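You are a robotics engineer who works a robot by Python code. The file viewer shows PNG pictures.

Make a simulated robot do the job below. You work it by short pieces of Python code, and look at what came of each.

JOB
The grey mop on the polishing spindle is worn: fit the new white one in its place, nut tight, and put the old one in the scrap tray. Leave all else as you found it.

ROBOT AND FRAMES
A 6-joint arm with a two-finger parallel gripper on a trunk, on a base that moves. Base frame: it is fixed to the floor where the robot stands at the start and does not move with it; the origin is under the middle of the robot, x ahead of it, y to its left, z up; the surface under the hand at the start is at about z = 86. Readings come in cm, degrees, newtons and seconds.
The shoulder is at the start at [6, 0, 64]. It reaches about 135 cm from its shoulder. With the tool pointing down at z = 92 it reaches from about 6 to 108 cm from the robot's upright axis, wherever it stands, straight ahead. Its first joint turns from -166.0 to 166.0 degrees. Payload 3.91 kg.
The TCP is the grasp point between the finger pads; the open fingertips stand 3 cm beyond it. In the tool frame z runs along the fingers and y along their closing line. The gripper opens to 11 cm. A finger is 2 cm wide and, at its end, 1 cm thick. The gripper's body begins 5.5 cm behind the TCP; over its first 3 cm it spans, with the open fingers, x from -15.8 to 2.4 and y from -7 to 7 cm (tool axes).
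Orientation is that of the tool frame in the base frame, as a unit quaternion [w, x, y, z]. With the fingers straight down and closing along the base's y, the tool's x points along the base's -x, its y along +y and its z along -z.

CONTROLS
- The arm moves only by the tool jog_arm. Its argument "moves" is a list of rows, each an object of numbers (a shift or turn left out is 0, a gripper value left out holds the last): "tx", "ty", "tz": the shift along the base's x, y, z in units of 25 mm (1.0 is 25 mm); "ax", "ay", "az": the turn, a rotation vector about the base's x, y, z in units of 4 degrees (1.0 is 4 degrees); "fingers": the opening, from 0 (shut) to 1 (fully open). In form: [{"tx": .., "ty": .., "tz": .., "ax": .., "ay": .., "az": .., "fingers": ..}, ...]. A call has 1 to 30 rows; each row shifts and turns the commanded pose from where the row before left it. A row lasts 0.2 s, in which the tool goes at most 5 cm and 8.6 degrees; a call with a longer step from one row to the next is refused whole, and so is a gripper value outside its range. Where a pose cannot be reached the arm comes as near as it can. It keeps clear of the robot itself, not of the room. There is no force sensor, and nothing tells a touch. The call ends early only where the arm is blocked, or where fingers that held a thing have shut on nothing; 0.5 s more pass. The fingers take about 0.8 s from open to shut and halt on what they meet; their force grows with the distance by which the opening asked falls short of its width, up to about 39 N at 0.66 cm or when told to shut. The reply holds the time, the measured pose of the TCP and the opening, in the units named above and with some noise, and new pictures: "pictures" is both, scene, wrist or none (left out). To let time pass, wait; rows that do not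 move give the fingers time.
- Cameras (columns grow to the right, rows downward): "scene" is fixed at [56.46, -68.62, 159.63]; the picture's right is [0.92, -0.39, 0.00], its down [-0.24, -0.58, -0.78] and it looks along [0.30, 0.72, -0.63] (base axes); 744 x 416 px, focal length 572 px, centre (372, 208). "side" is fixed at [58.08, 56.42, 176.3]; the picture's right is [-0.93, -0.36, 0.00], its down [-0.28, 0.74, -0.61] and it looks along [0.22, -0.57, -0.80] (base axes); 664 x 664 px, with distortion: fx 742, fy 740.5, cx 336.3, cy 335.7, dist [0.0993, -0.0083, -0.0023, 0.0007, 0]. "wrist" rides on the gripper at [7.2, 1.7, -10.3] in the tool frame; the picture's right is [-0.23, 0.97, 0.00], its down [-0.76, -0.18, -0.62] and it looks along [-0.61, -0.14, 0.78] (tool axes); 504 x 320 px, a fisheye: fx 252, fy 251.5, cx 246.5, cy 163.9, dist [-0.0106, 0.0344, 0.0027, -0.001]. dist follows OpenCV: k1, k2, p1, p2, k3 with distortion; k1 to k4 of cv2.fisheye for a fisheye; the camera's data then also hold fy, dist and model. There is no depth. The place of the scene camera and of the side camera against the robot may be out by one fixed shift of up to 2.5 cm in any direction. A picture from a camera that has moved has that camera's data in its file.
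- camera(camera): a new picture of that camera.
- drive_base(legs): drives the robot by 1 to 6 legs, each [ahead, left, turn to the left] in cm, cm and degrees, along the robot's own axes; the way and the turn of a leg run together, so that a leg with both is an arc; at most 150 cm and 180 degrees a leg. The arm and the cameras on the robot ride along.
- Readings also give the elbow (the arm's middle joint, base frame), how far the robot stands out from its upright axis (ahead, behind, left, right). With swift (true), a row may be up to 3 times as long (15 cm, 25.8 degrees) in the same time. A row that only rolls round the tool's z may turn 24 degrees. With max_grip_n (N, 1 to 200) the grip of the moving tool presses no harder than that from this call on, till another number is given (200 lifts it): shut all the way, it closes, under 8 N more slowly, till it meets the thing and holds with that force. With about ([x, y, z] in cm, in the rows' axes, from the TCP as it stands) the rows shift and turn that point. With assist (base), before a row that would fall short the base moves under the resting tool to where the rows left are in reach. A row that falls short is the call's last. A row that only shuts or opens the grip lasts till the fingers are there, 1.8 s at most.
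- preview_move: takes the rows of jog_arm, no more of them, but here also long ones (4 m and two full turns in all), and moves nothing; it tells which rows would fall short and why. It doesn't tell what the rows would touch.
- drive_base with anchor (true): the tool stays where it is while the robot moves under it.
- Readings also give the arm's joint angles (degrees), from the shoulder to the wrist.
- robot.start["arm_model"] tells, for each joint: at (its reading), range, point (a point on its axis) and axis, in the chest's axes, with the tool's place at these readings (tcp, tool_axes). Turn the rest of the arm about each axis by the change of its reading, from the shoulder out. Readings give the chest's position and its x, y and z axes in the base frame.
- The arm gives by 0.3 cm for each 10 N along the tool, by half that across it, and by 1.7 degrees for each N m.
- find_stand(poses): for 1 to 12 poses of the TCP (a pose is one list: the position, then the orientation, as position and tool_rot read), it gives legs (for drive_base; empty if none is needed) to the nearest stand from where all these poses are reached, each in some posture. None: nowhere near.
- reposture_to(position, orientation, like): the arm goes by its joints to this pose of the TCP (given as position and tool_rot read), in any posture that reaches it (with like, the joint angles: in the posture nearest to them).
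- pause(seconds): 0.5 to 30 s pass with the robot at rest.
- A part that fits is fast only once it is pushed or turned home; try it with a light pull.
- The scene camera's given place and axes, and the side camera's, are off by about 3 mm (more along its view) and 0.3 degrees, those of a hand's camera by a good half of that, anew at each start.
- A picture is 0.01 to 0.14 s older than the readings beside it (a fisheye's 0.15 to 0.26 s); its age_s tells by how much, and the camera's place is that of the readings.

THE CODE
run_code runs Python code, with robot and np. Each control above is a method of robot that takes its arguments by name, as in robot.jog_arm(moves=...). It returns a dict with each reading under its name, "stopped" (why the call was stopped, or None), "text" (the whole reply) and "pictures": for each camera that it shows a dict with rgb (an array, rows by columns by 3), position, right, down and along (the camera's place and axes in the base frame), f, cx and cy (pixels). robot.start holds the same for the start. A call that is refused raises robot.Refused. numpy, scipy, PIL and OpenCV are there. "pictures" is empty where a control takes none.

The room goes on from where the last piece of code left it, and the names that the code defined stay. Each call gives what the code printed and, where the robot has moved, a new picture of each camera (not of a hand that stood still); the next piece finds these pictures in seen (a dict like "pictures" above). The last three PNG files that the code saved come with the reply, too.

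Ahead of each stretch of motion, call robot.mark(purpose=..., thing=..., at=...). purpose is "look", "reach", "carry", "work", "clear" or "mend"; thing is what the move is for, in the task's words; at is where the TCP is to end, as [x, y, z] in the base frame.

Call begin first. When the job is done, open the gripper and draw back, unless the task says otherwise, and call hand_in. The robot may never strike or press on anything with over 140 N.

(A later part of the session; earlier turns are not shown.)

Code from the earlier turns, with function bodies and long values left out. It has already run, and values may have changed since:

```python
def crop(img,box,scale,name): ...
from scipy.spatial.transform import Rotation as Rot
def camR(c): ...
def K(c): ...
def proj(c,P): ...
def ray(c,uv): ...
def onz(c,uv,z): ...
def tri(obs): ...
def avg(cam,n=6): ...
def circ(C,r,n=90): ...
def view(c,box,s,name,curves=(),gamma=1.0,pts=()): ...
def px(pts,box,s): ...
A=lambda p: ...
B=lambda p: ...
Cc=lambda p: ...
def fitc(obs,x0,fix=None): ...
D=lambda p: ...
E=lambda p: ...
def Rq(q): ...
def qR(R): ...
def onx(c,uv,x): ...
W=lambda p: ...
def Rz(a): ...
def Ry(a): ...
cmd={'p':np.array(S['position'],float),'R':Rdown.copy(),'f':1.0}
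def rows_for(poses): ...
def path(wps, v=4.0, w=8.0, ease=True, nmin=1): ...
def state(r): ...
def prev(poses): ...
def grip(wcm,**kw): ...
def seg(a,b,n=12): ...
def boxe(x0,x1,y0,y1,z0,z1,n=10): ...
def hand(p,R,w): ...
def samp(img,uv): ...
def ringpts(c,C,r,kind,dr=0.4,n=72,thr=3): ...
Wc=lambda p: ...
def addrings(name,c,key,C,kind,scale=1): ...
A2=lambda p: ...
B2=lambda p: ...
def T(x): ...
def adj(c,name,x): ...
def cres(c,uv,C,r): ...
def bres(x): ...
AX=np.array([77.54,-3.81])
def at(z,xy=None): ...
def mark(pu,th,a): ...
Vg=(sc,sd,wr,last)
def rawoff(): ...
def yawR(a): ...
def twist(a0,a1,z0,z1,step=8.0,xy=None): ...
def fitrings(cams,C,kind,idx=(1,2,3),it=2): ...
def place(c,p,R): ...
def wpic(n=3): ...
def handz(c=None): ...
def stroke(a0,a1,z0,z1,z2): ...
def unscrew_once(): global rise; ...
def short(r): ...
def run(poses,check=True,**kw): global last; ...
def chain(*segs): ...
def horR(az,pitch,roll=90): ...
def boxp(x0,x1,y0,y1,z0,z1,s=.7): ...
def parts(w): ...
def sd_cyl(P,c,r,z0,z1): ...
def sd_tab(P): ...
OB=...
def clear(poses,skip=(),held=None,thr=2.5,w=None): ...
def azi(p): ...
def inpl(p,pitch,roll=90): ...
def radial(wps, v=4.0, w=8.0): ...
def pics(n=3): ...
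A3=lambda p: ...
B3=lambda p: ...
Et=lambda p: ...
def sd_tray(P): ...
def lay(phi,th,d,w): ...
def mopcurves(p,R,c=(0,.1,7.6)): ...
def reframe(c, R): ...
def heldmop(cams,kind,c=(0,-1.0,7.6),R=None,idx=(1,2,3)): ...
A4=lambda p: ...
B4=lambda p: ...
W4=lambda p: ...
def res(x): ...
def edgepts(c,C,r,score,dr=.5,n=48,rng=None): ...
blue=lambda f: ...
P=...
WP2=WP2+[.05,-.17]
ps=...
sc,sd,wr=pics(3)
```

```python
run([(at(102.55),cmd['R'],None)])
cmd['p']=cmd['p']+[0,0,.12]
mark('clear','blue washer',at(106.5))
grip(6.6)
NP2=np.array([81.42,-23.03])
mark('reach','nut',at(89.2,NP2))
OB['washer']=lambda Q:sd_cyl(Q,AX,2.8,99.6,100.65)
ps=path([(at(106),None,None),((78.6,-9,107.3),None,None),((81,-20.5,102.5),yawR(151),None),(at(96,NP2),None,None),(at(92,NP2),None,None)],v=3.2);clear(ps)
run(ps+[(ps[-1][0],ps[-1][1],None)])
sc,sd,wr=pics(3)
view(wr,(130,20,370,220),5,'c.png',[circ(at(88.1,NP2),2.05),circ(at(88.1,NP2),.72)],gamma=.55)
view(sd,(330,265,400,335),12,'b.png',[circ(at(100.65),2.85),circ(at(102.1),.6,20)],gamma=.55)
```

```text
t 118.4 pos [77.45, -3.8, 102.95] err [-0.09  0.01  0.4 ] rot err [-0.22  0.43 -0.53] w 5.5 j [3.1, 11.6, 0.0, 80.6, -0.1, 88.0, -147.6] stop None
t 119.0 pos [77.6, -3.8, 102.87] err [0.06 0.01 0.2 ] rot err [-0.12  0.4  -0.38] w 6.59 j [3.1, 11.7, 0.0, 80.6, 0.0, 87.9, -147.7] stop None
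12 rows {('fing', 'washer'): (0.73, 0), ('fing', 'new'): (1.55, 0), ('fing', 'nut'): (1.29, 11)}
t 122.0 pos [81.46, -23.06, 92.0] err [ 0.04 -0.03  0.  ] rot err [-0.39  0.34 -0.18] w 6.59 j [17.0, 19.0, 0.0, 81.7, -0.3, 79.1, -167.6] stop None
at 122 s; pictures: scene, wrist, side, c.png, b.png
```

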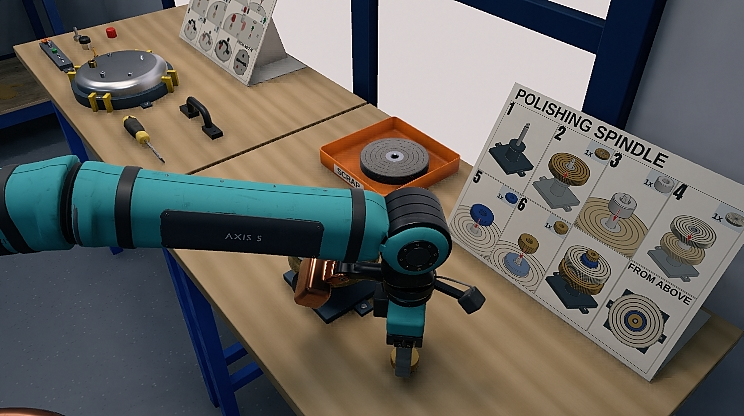

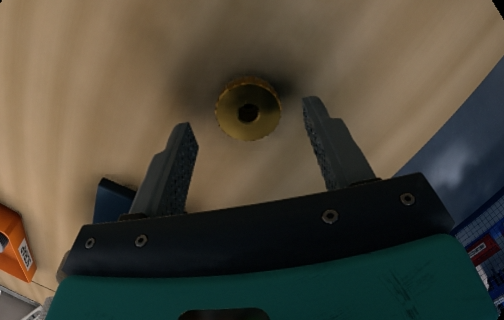

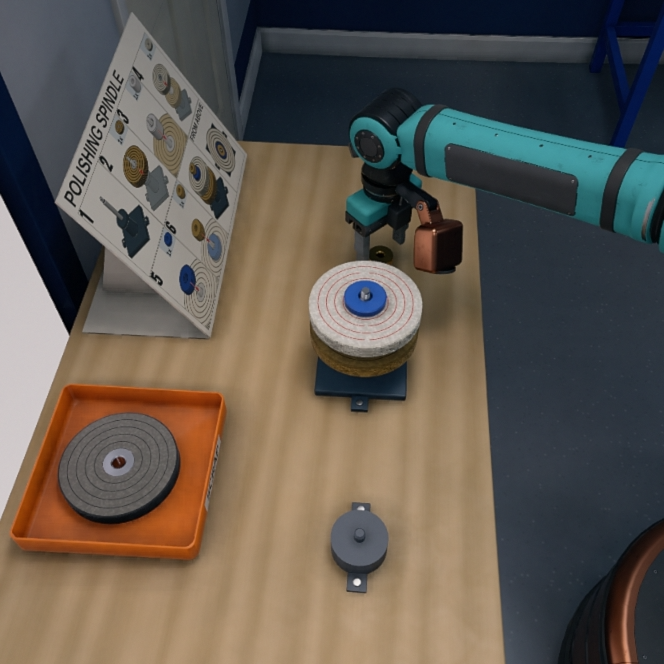

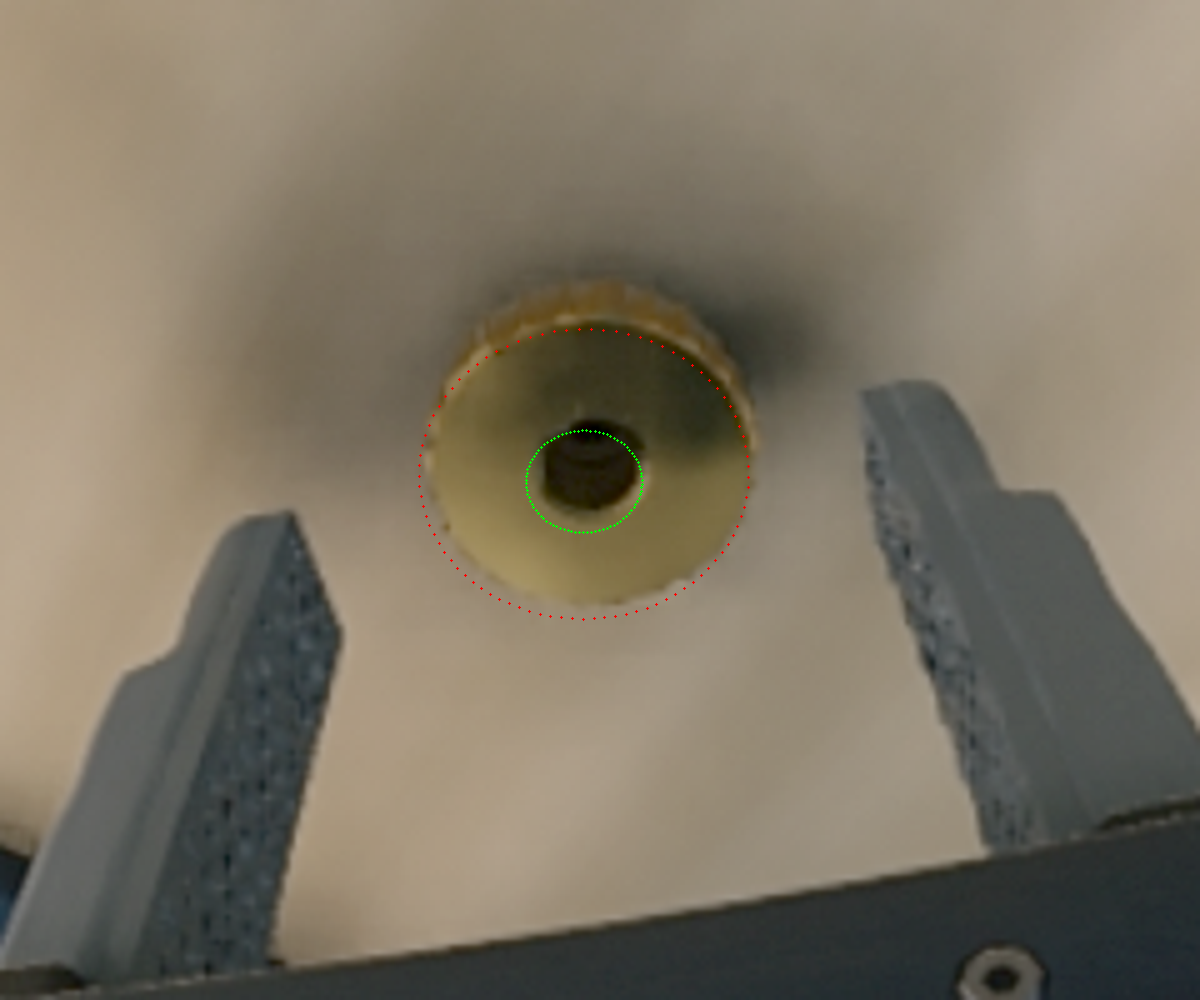

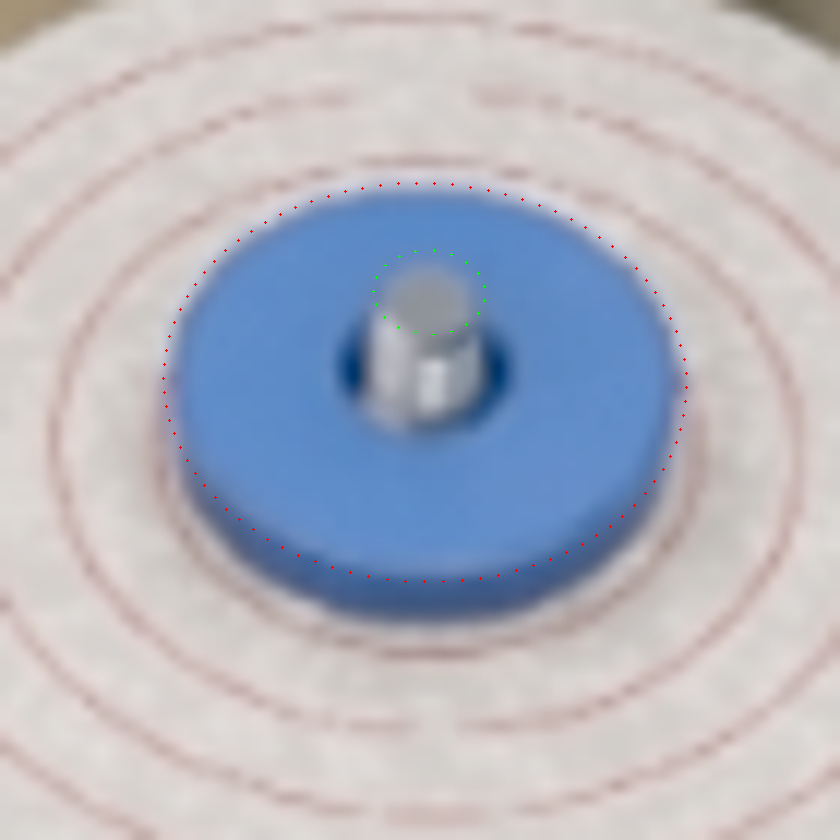

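```python
NP2=NP2+[.02,-.13]
run(path([(at(89.25,NP2),None,5.6)],v=1.1))
grip(0)
wr=wpic(); view(wr,(140,60,380,260),5,'a.png',[circ(at(88.15,NP2),2.0),circ(at(88.15,NP2),.72)],gamma=.55)
assert 4.0<last['width']<4.3
mark('carry','nut',at(104.8))
ps=path([(at(96,NP2),None,None),((81,-20.5,103),None,None),((78.6,-9,107.8),yawR(159),None),(at(107.2),yawR(165),None),(at(106.2),None,None)],v=3)
clear(ps,skip=('nut',),held=np.vstack([circ((0,0,3.5),r_) for r_ in(2,1,.5)]),w=4.1)
run(ps+[(ps[-1][0],ps[-1][1],None)])
sc,sd,wr=pics(4); print(fitrings([wr],at(99.6),'red',it=4),fitrings([sc,sd],at(99.6),'red',it=4))
view(wr,(140,60,380,260),5,'c.png',[circ(at(105.1),2.0),circ(at(105.1),.72),circ(at(100.62),2.8)],gamma=.55)
w0=place(Vg[2],at(104.1),Rq(Vg[3]['tool_rot']));view(w0,(140,60,380,260),5,'b.png',[circ(at(103),2.0),circ(at(103),.72),circ(at(100.62),2.8)],gamma=.55)
```

```text
t 123.2 pos [81.48, -23.24, 89.17] err [ 0.04 -0.08 -0.08] rot err [-0.25  0.42 -0.32] w 5.73 j [17.1, 19.6, 0.0, 83.8, -0.3, 76.6, -167.7] stop None
t 124.2 pos [81.47, -23.24, 89.18] err [ 0.03 -0.08 -0.07] rot err [-0.02  0.36 -0.32] w 4.15 j [17.1, 19.7, 0.0, 83.7, -0.2, 76.8, -167.7] stop None
13 rows {('fing', 'table'): (1.81, 0), ('held', 'table'): (1.31, 0), ('held', 'pin'): (0.7, 12), ('fing', 'pin'): (1.89, 12), ('held', 'washer'): (2.05, 12)}
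t 127.8 pos [77.6, -3.66, 106.14] err [ 0.06  0.15 -0.06] rot err [-0.44  0.17 -0.4 ] w 4.15 j [2.9, 11.8, 0.0, 76.7, -0.4, 91.4, -167.5] stop None
(array([77.37, -3.91, 99.76]), 143, np.float64(0.008951621990255051)) (array([77.49, -3.81, 99.61]), 337, np.float64(0.12012138025881965))
at 128 s; pictures: scene, wrist, side, a.png, c.png, b.png
```

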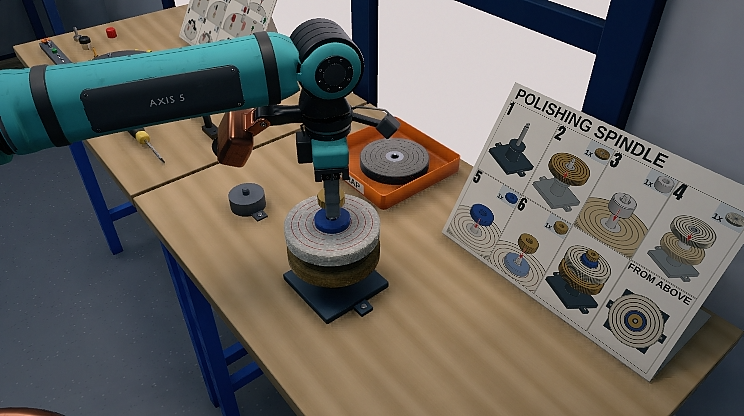

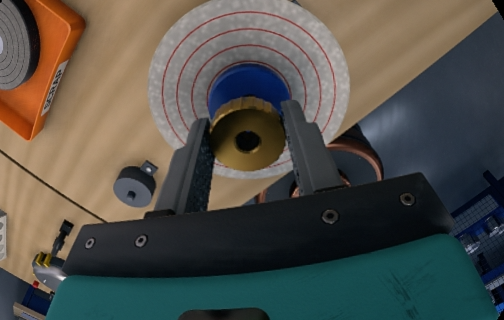

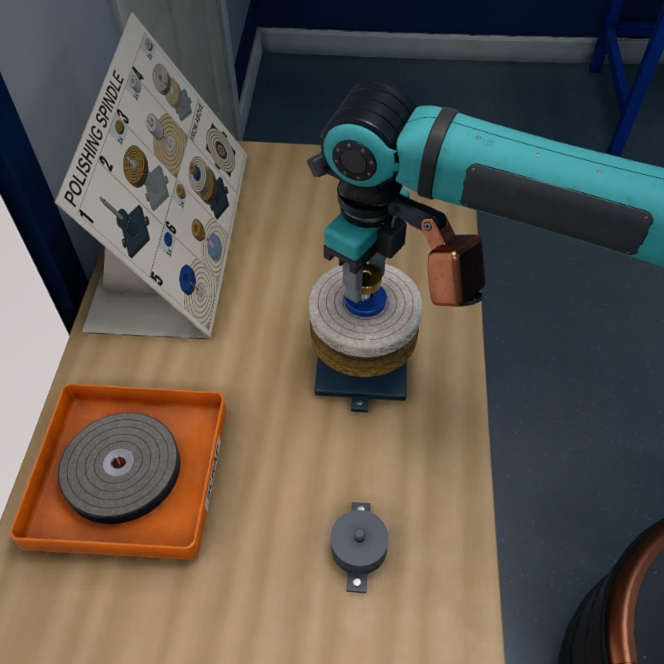

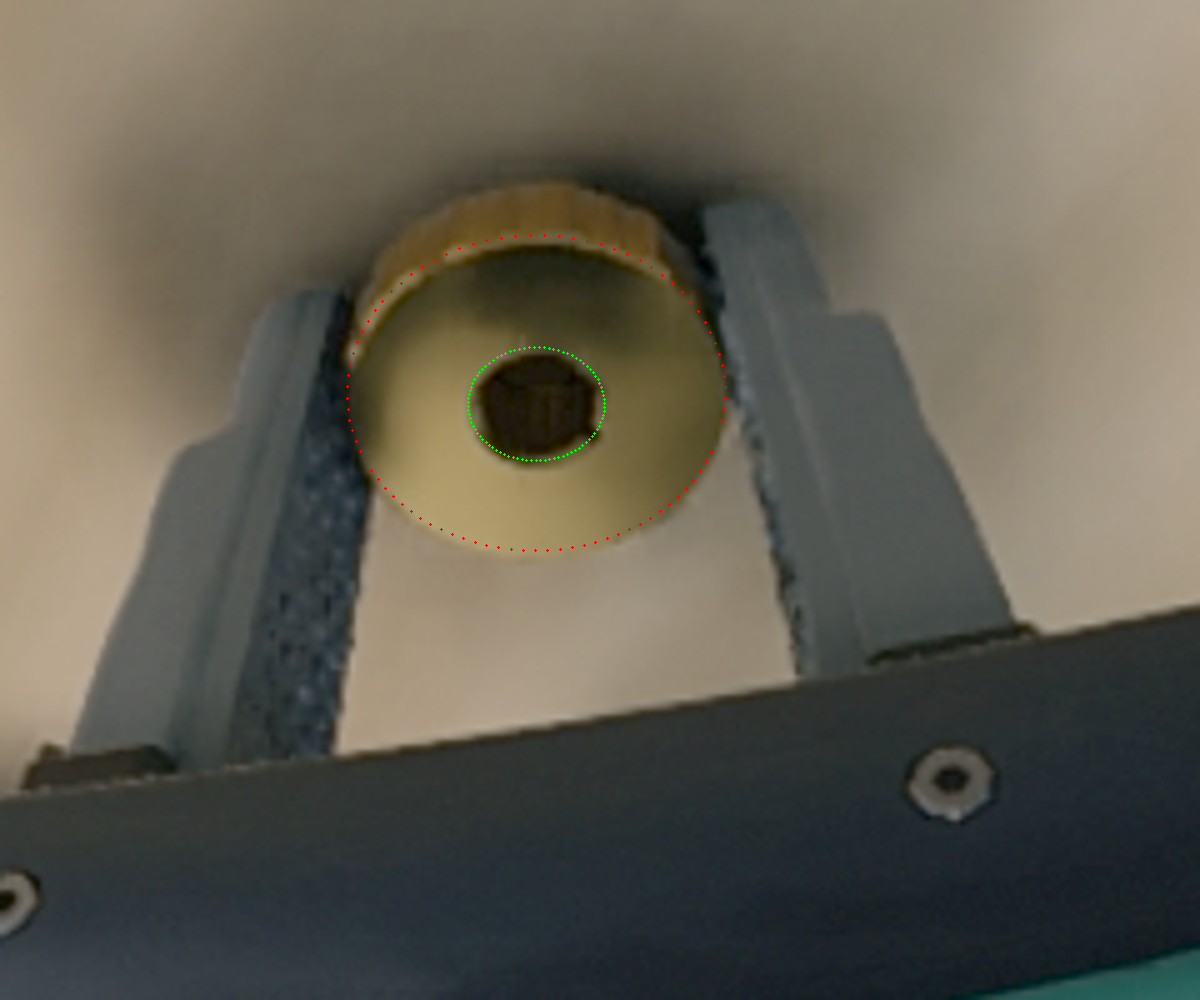

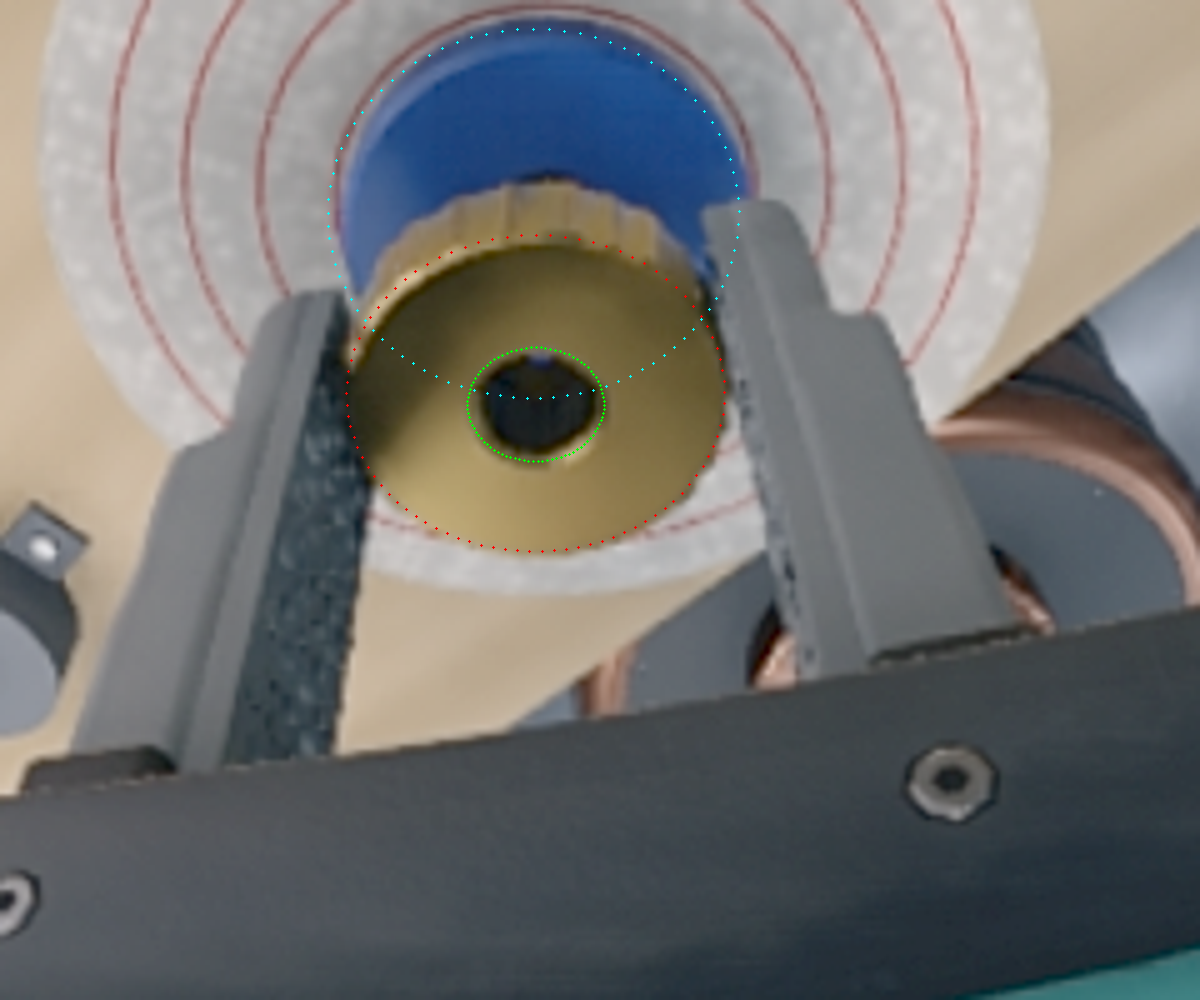

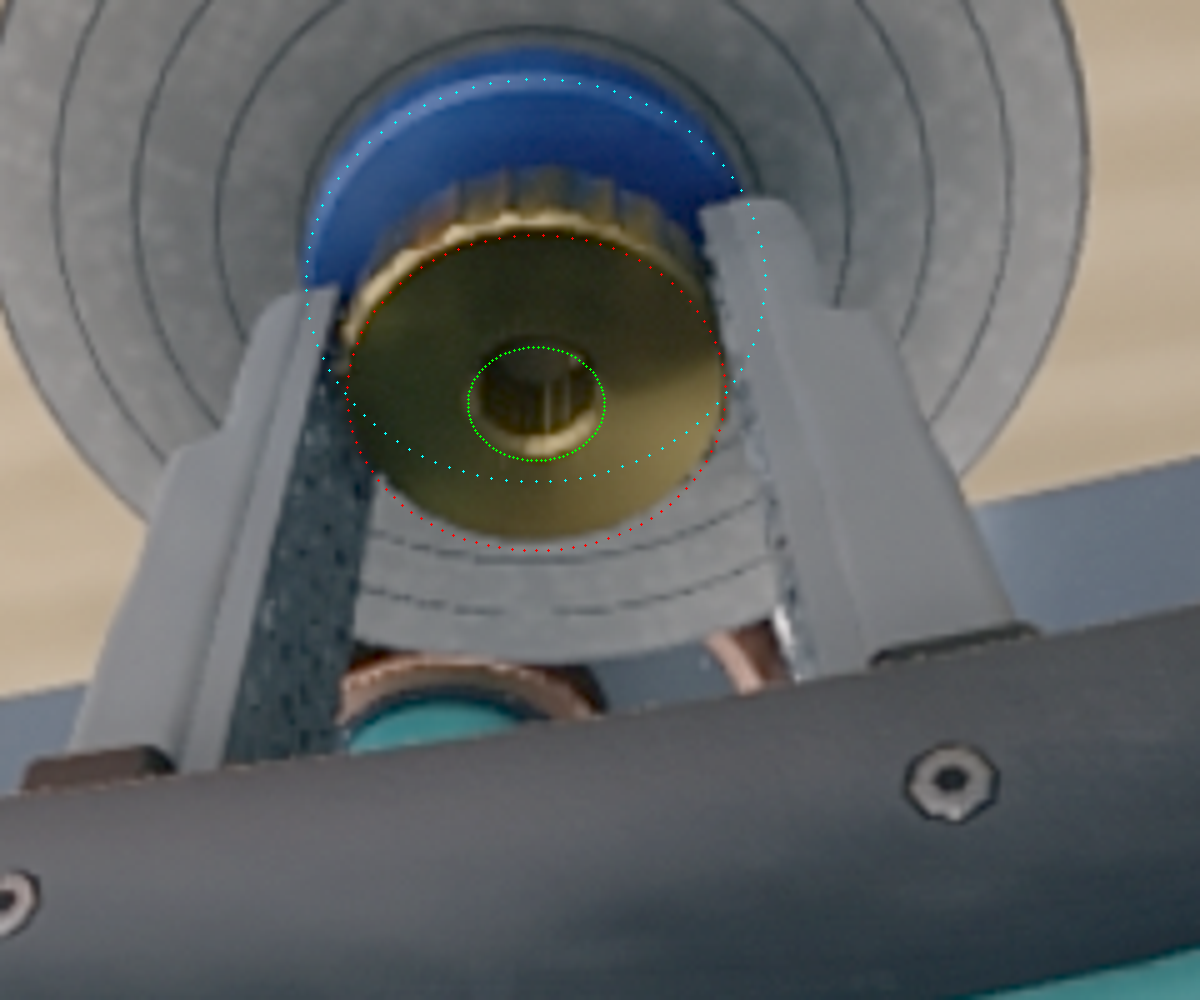

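```python
cmd['p']=cmd['p']+[.1,.08,-.08]
cmd['R']=Rot.from_rotvec(np.radians([-.25,.25,0])).as_matrix()@cmd['R']
ps=path([(at(105.7),yawR(165),None),(at(104.5),None,None)],v=.35)
run(ps+[(ps[-1][0],ps[-1][1],None)])
def nutlook(n=3,save=True):
    global sc,sd,wr
    sc,sd,wr=pics(n); C=fitrings([wr],at(99.6),'red',it=4)[0]
    z=cmd['p'][2]-(C[2]-99.62); print('rings',C,'true tcp z',round(z,2))
    if save:
        view(wr,(140,60,380,260),4,'c.png',[circ(cmd['p']-[0,0,1.1],2.0),circ(cmd['p']-[0,0,1.1],.72)],gamma=.55)
        view(sd,(335,255,400,325),12,'b.png',[circ(at(z-1.1),2.05),circ(at(z-1.1),.72,20)],gamma=.55)
    return z
zt=nutlook()
```

```text
t 129.4 pos [77.52, -3.88, 104.79] err [-0.02 -0.07  0.29] rot err [ 0.1  -0.13 -0.29] w 4.15 j [3.1, 11.5, 0.0, 78.5, 0.1, 89.6, -167.7] stop None
rings [77.44 -3.78 99.34] true tcp z 104.78
at 129 s; pictures: scene, wrist, side, c.png, b.png
```

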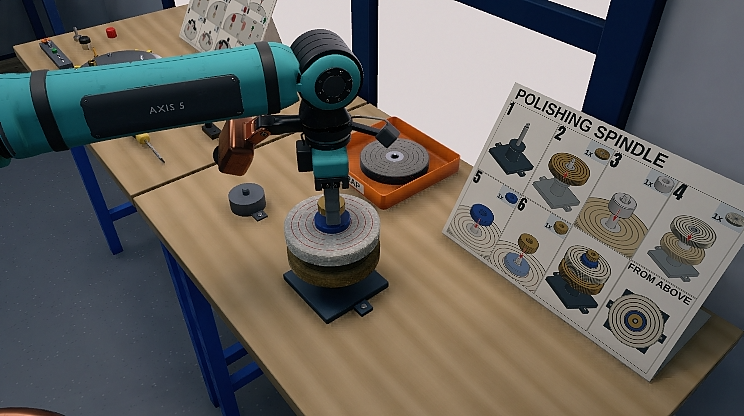

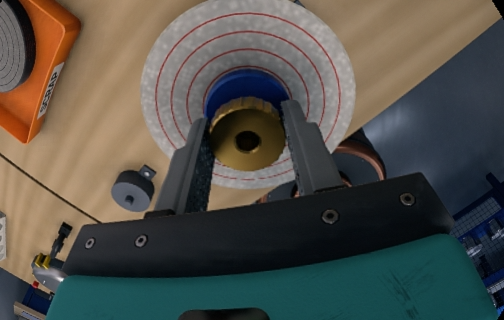

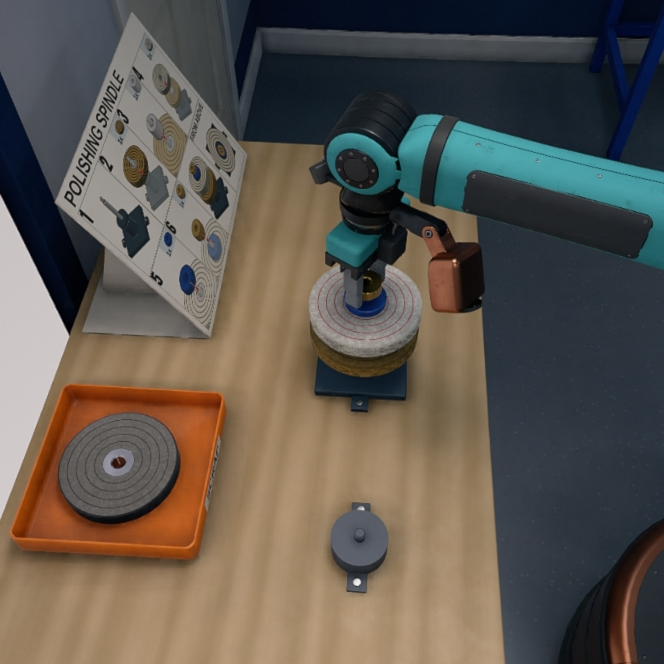

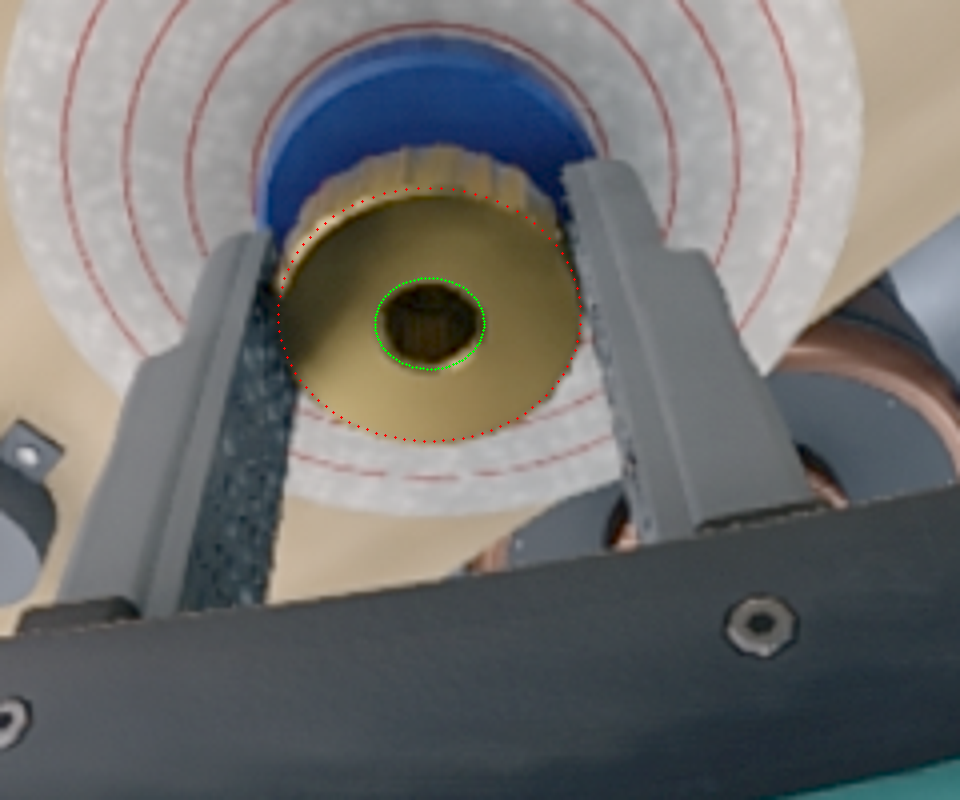

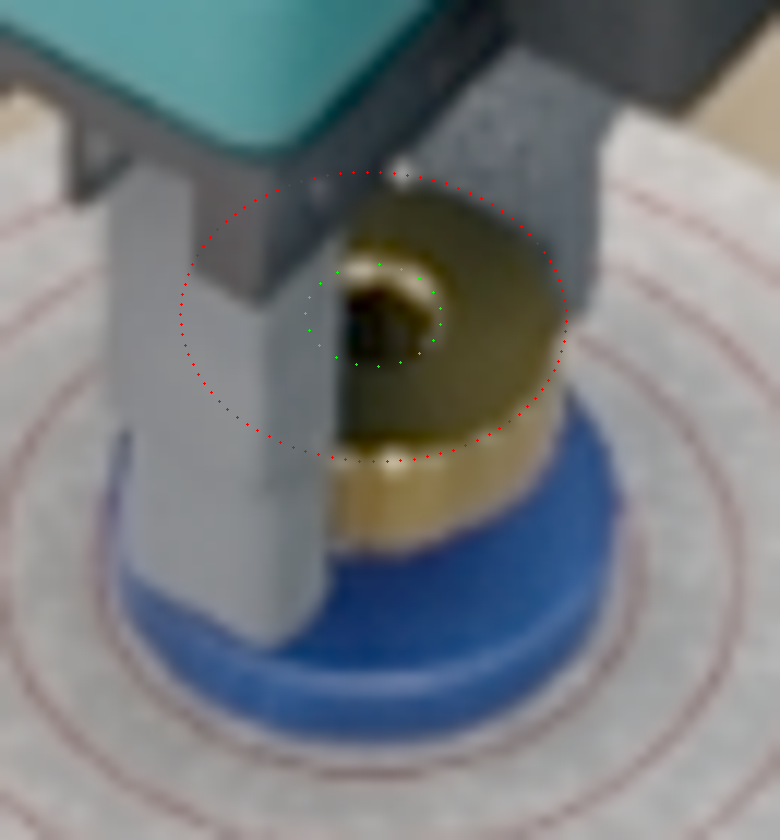

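```python
mark('work','nut',at(104.6))
ps=twist(165,117,104.5,104.42)+twist(117,-157,104.42,104.42,step=18)+twist(-157,-165,104.42,104.42)
run(ps+[(ps[-1][0],ps[-1][1],None)])
zt=nutlook()
```

```text
t 134.5 pos [77.56, -3.9, 104.67] err [ 0.02 -0.09  0.25] rot err [ 0.36 -0.07 -0.07] w 4.15 j [3.2, 11.5, 0.0, 78.7, 0.3, 89.5, 161.9] stop None
rings [77.42 -3.79 99.43] true tcp z 104.61
at 135 s; pictures: scene, wrist, side, c.png, b.png
```

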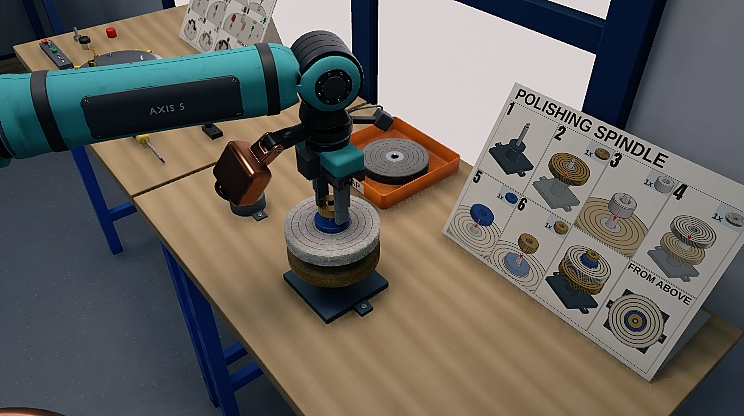

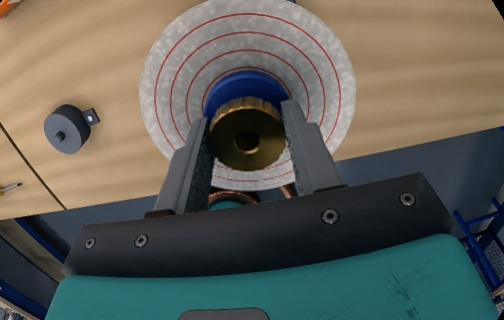

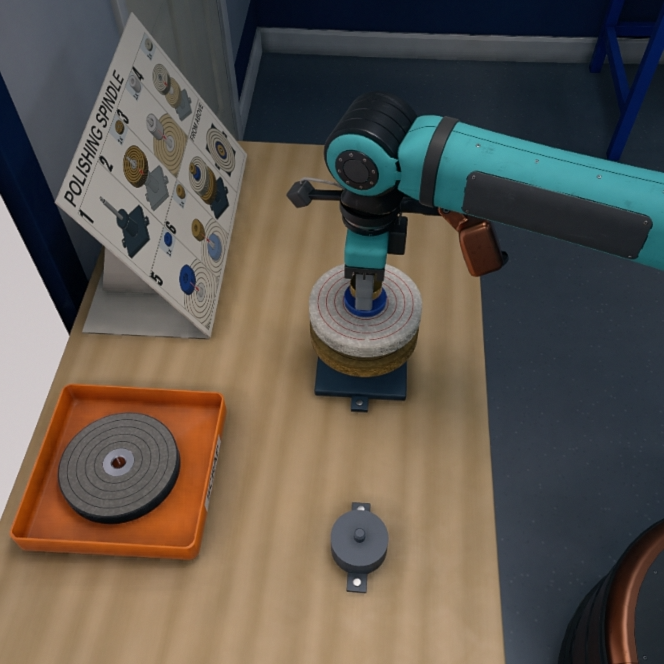

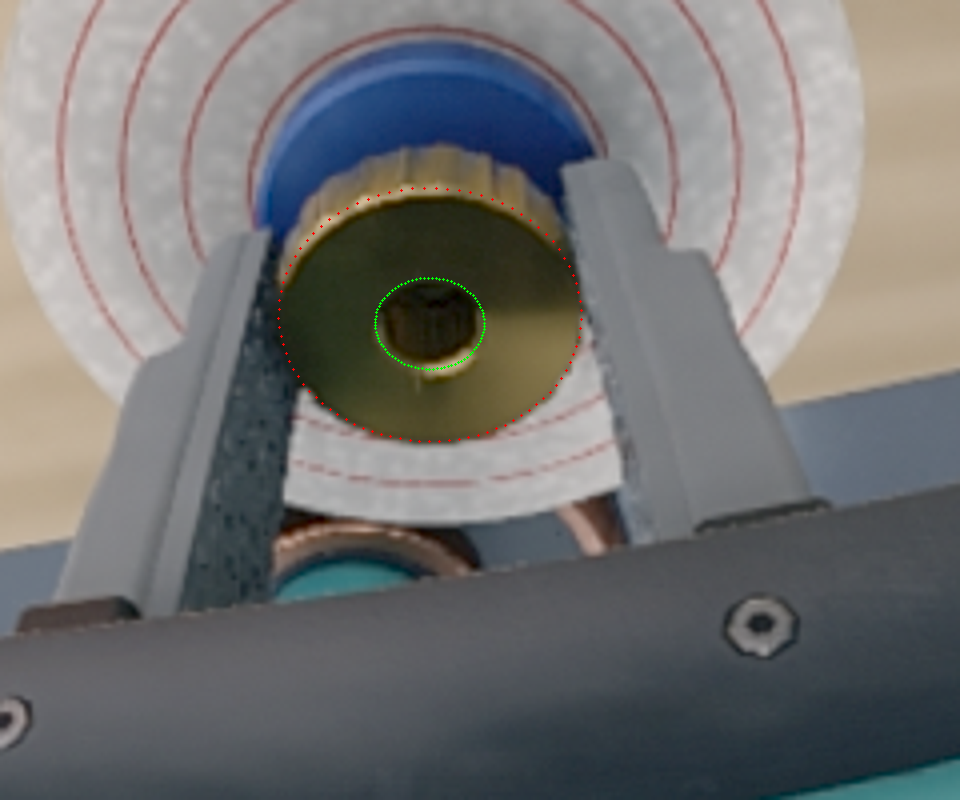

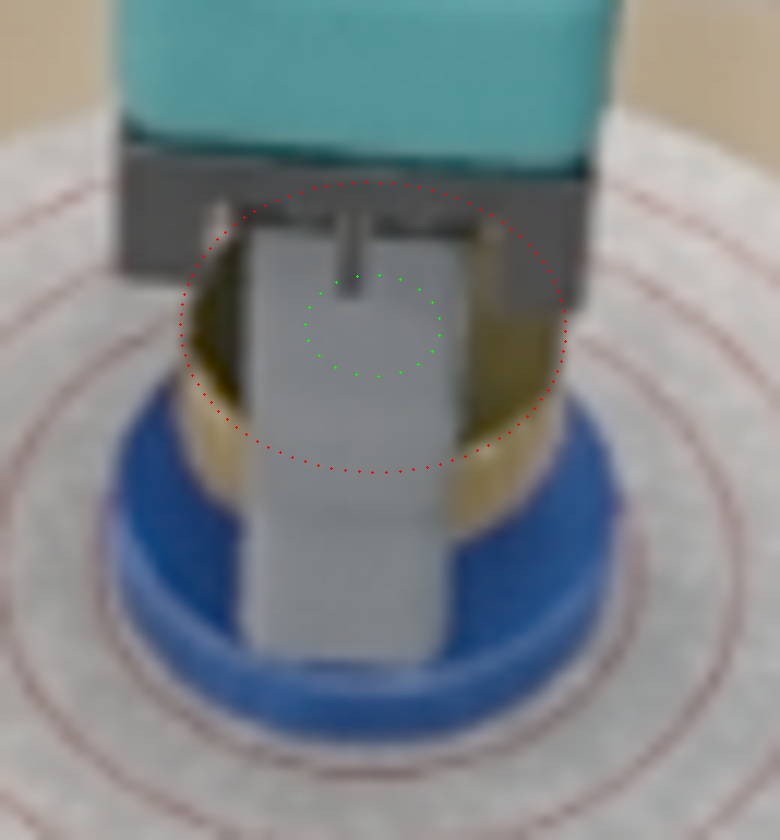

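```python
cmd['p']=cmd['p']+[.04,0,0]
def windback(zg):
    z=cmd['p'][2]
    run([(cmd['p'],cmd['R'],5.2/11)]+twist(-165,-157,z,zg)+twist(-157,165,zg,zg,step=23)+[(at(zg),yawR(165),0)])
def screw_once(zg):
    mark('work','nut',at(zg-.16))
    windback(zg); z0=nutlook(save=False)
    ps=twist(165,157,zg,zg-.14)+twist(157,-157,zg-.14,zg-.14,step=20)+twist(-157,-165,zg-.14,zg-.2)
    run(ps); z1=nutlook(); print('drawn down',round(z0-z1,2)); return z1
zt=screw_once(104.6)
```

```text
t 139.3 pos [77.4, -3.78, 104.76] err [-0.14  0.03  0.16] rot err [-0.03 -0.23 -0.06] w 4.14 j [3.1, 11.3, 0.0, 78.9, 0.1, 89.3, -168.1] stop None
rings [77.57 -3.82 99.61] true tcp z 104.61
t 143.5 pos [77.43, -3.77, 104.54] err [-0.11  0.04  0.14] rot err [0.   0.   0.06] w 4.14 j [3.1, 11.4, 0.0, 79.0, 0.0, 89.3, 161.9] stop None
rings [77.55 -3.78 99.57] true tcp z 104.45
drawn down 0.16
at 144 s; pictures: scene, wrist, side, c.png, b.png
```

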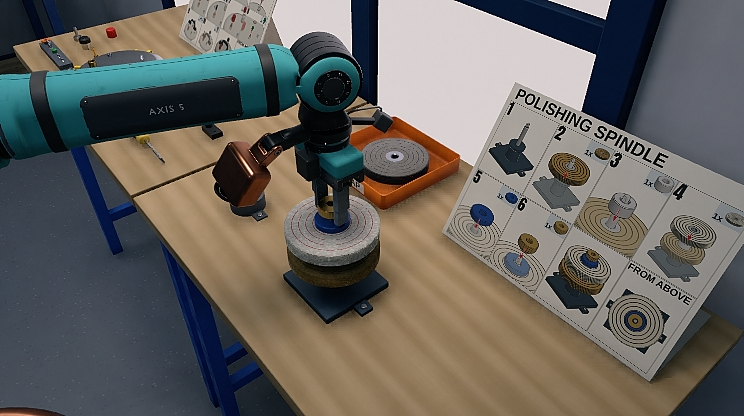

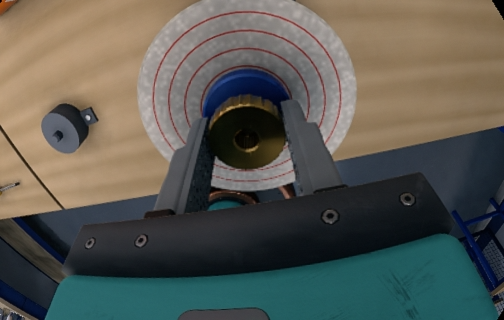

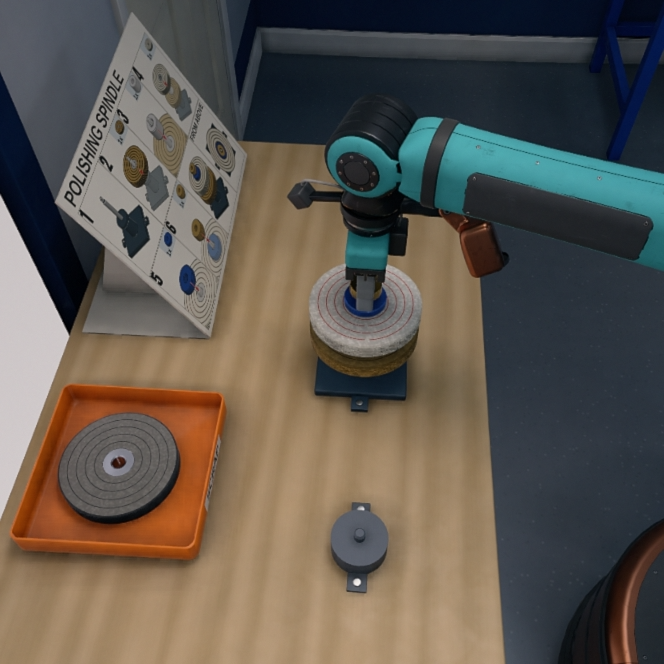

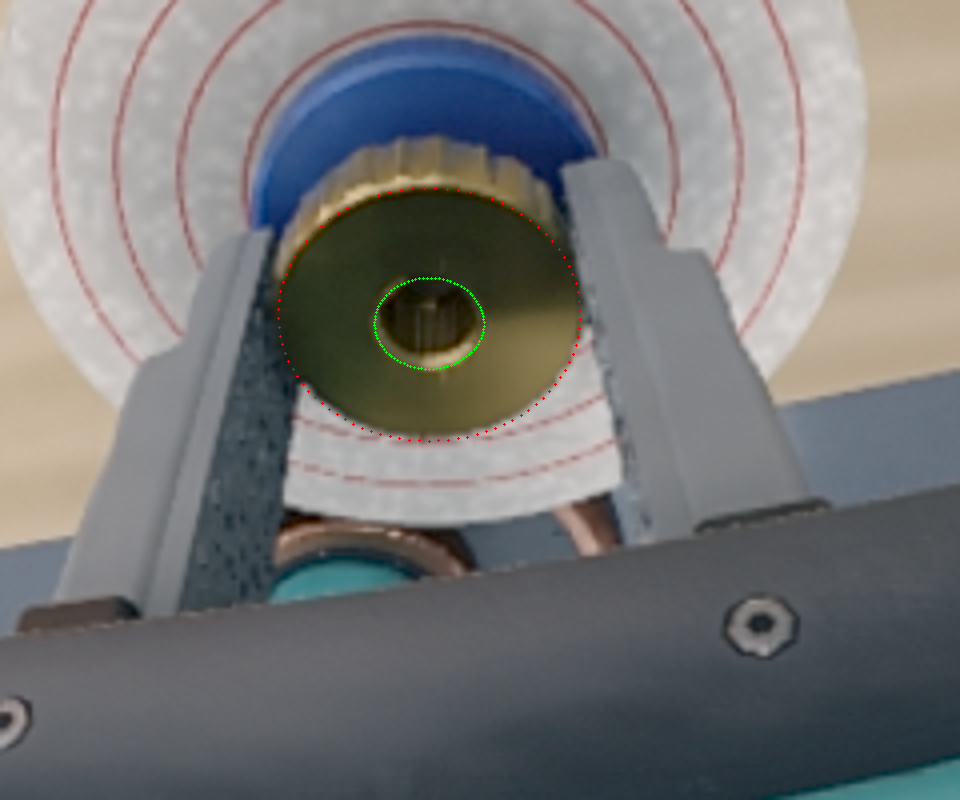

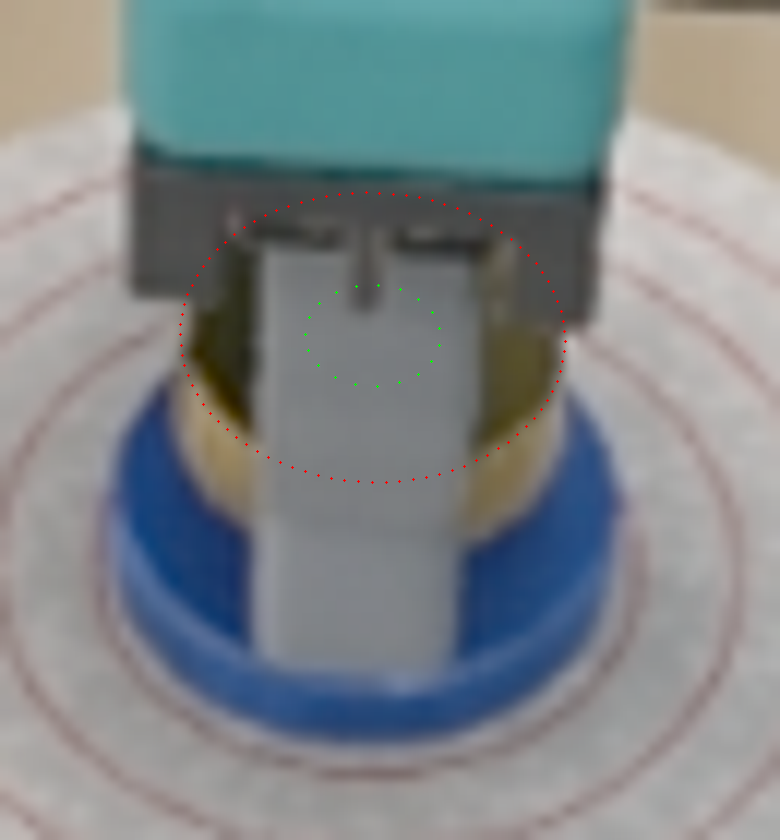

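```python
zt=screw_once(104.44)
```

```text
t 148.3 pos [77.51, -3.91, 104.59] err [-0.03 -0.1   0.15] rot err [ 0.    0.   -0.06] w 4.15 j [3.2, 11.4, 0.0, 79.0, 0.1, 89.3, -168.2] stop None
rings [77.49 -3.8  99.62] true tcp z 104.44
t 152.5 pos [77.45, -3.85, 104.27] err [-0.09 -0.04  0.03] rot err [-0.08 -0.24 -0.07] w 4.14 j [3.1, 11.3, 0.0, 79.3, -0.1, 88.9, 161.9] stop None
rings [77.49 -3.8  99.58] true tcp z 104.28
drawn down 0.16
at 153 s; pictures: scene, wrist, side, c.png, b.png
```

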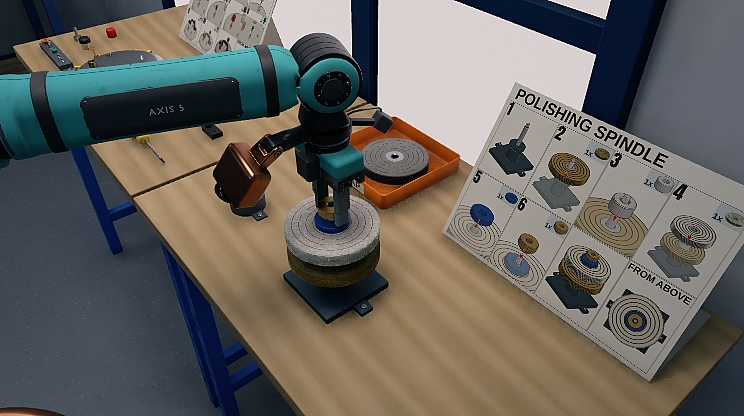

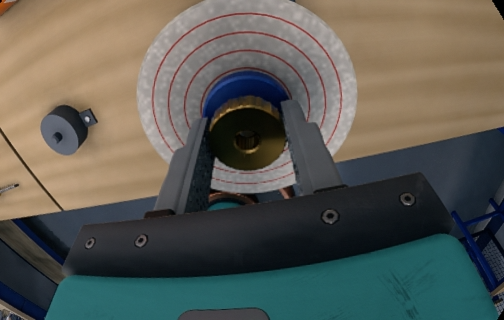

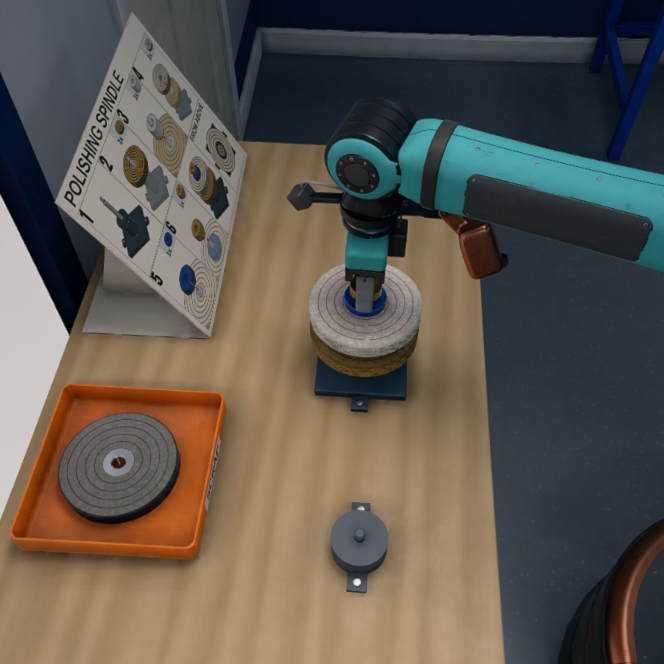

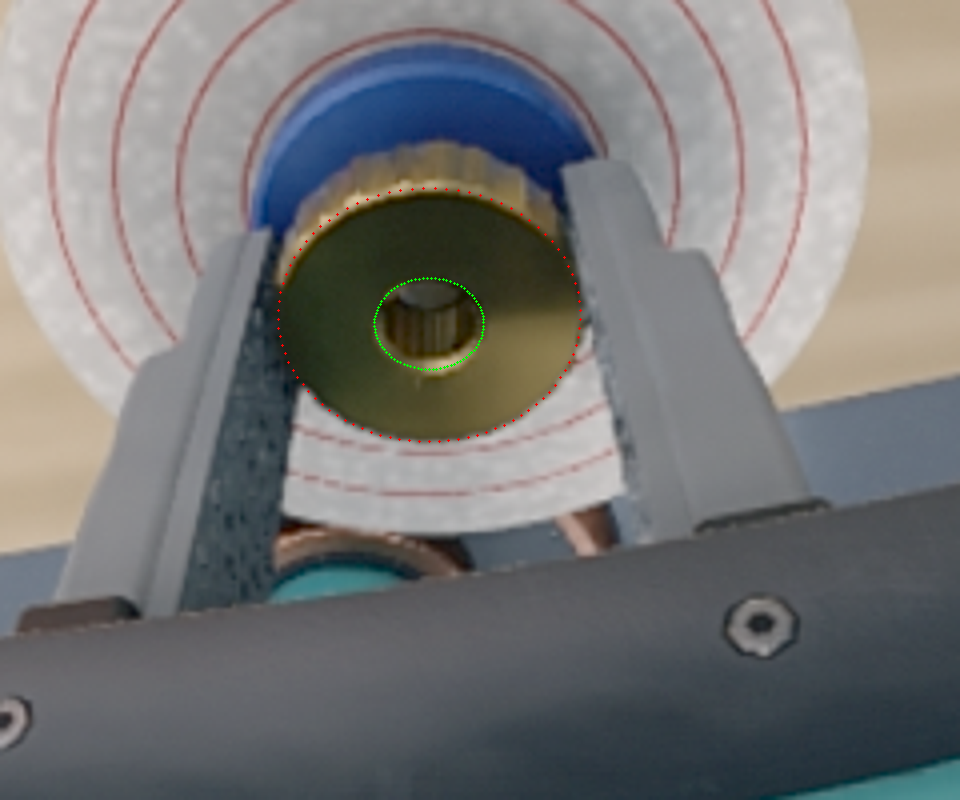

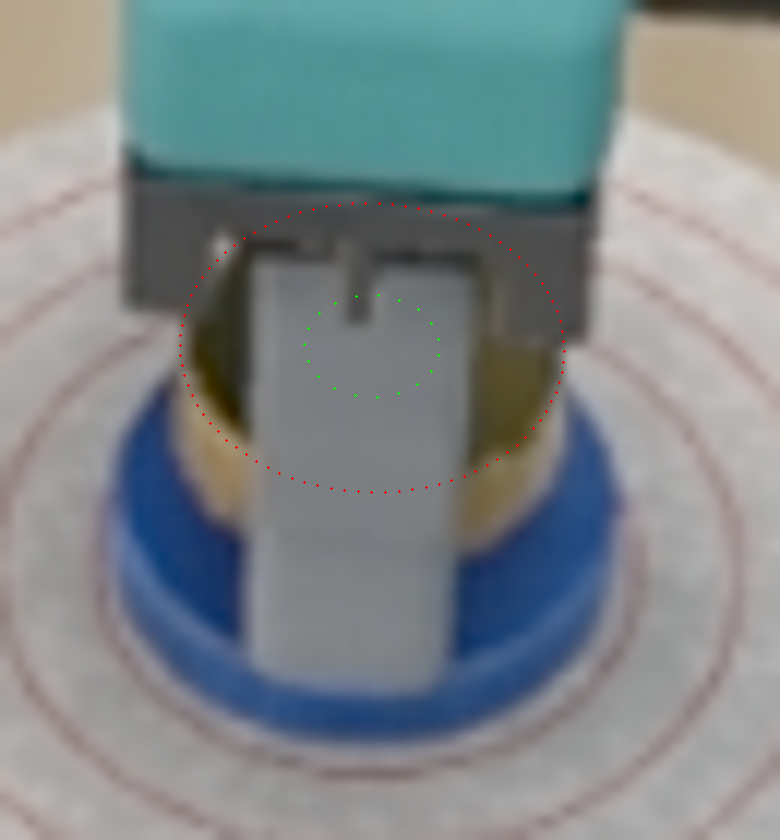

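```python
zg=104.28
mark('work','nut',at(zg-.16))
windback(zg); z0=nutlook(save=False); wa=wr
view(wr,(140,60,380,260),4,'a.png',gamma=.55)
run(twist(165,157,zg,zg-.14)+twist(157,-93,zg-.14,zg-.14,step=20)+twist(-93,-157,zg-.14,zg-.14,step=13)+twist(-157,-165,zg-.14,zg-.18))
z1=nutlook(); print(z0-z1)
```

```text
t 157.3 pos [77.44, -3.74, 104.23] err [-0.1   0.07 -0.05] rot err [-0.11  0.01  0.18] w 4.14 j [3.1, 11.4, 0.0, 79.2, 0.0, 89.2, -168.2] stop None
rings [77.57 -3.83 99.67] true tcp z 104.23
t 161.9 pos [77.37, -3.78, 104.17] err [-0.17  0.03  0.07] rot err [-0.31 -0.27 -0.41] w 4.14 j [3.1, 11.3, 0.0, 79.6, -0.2, 88.7, 162.2] stop None
rings [77.56 -3.79 99.67] true tcp z 104.05
0.17319795549958883
at 162 s; pictures: scene, wrist, side, a.png, c.png, b.png
```

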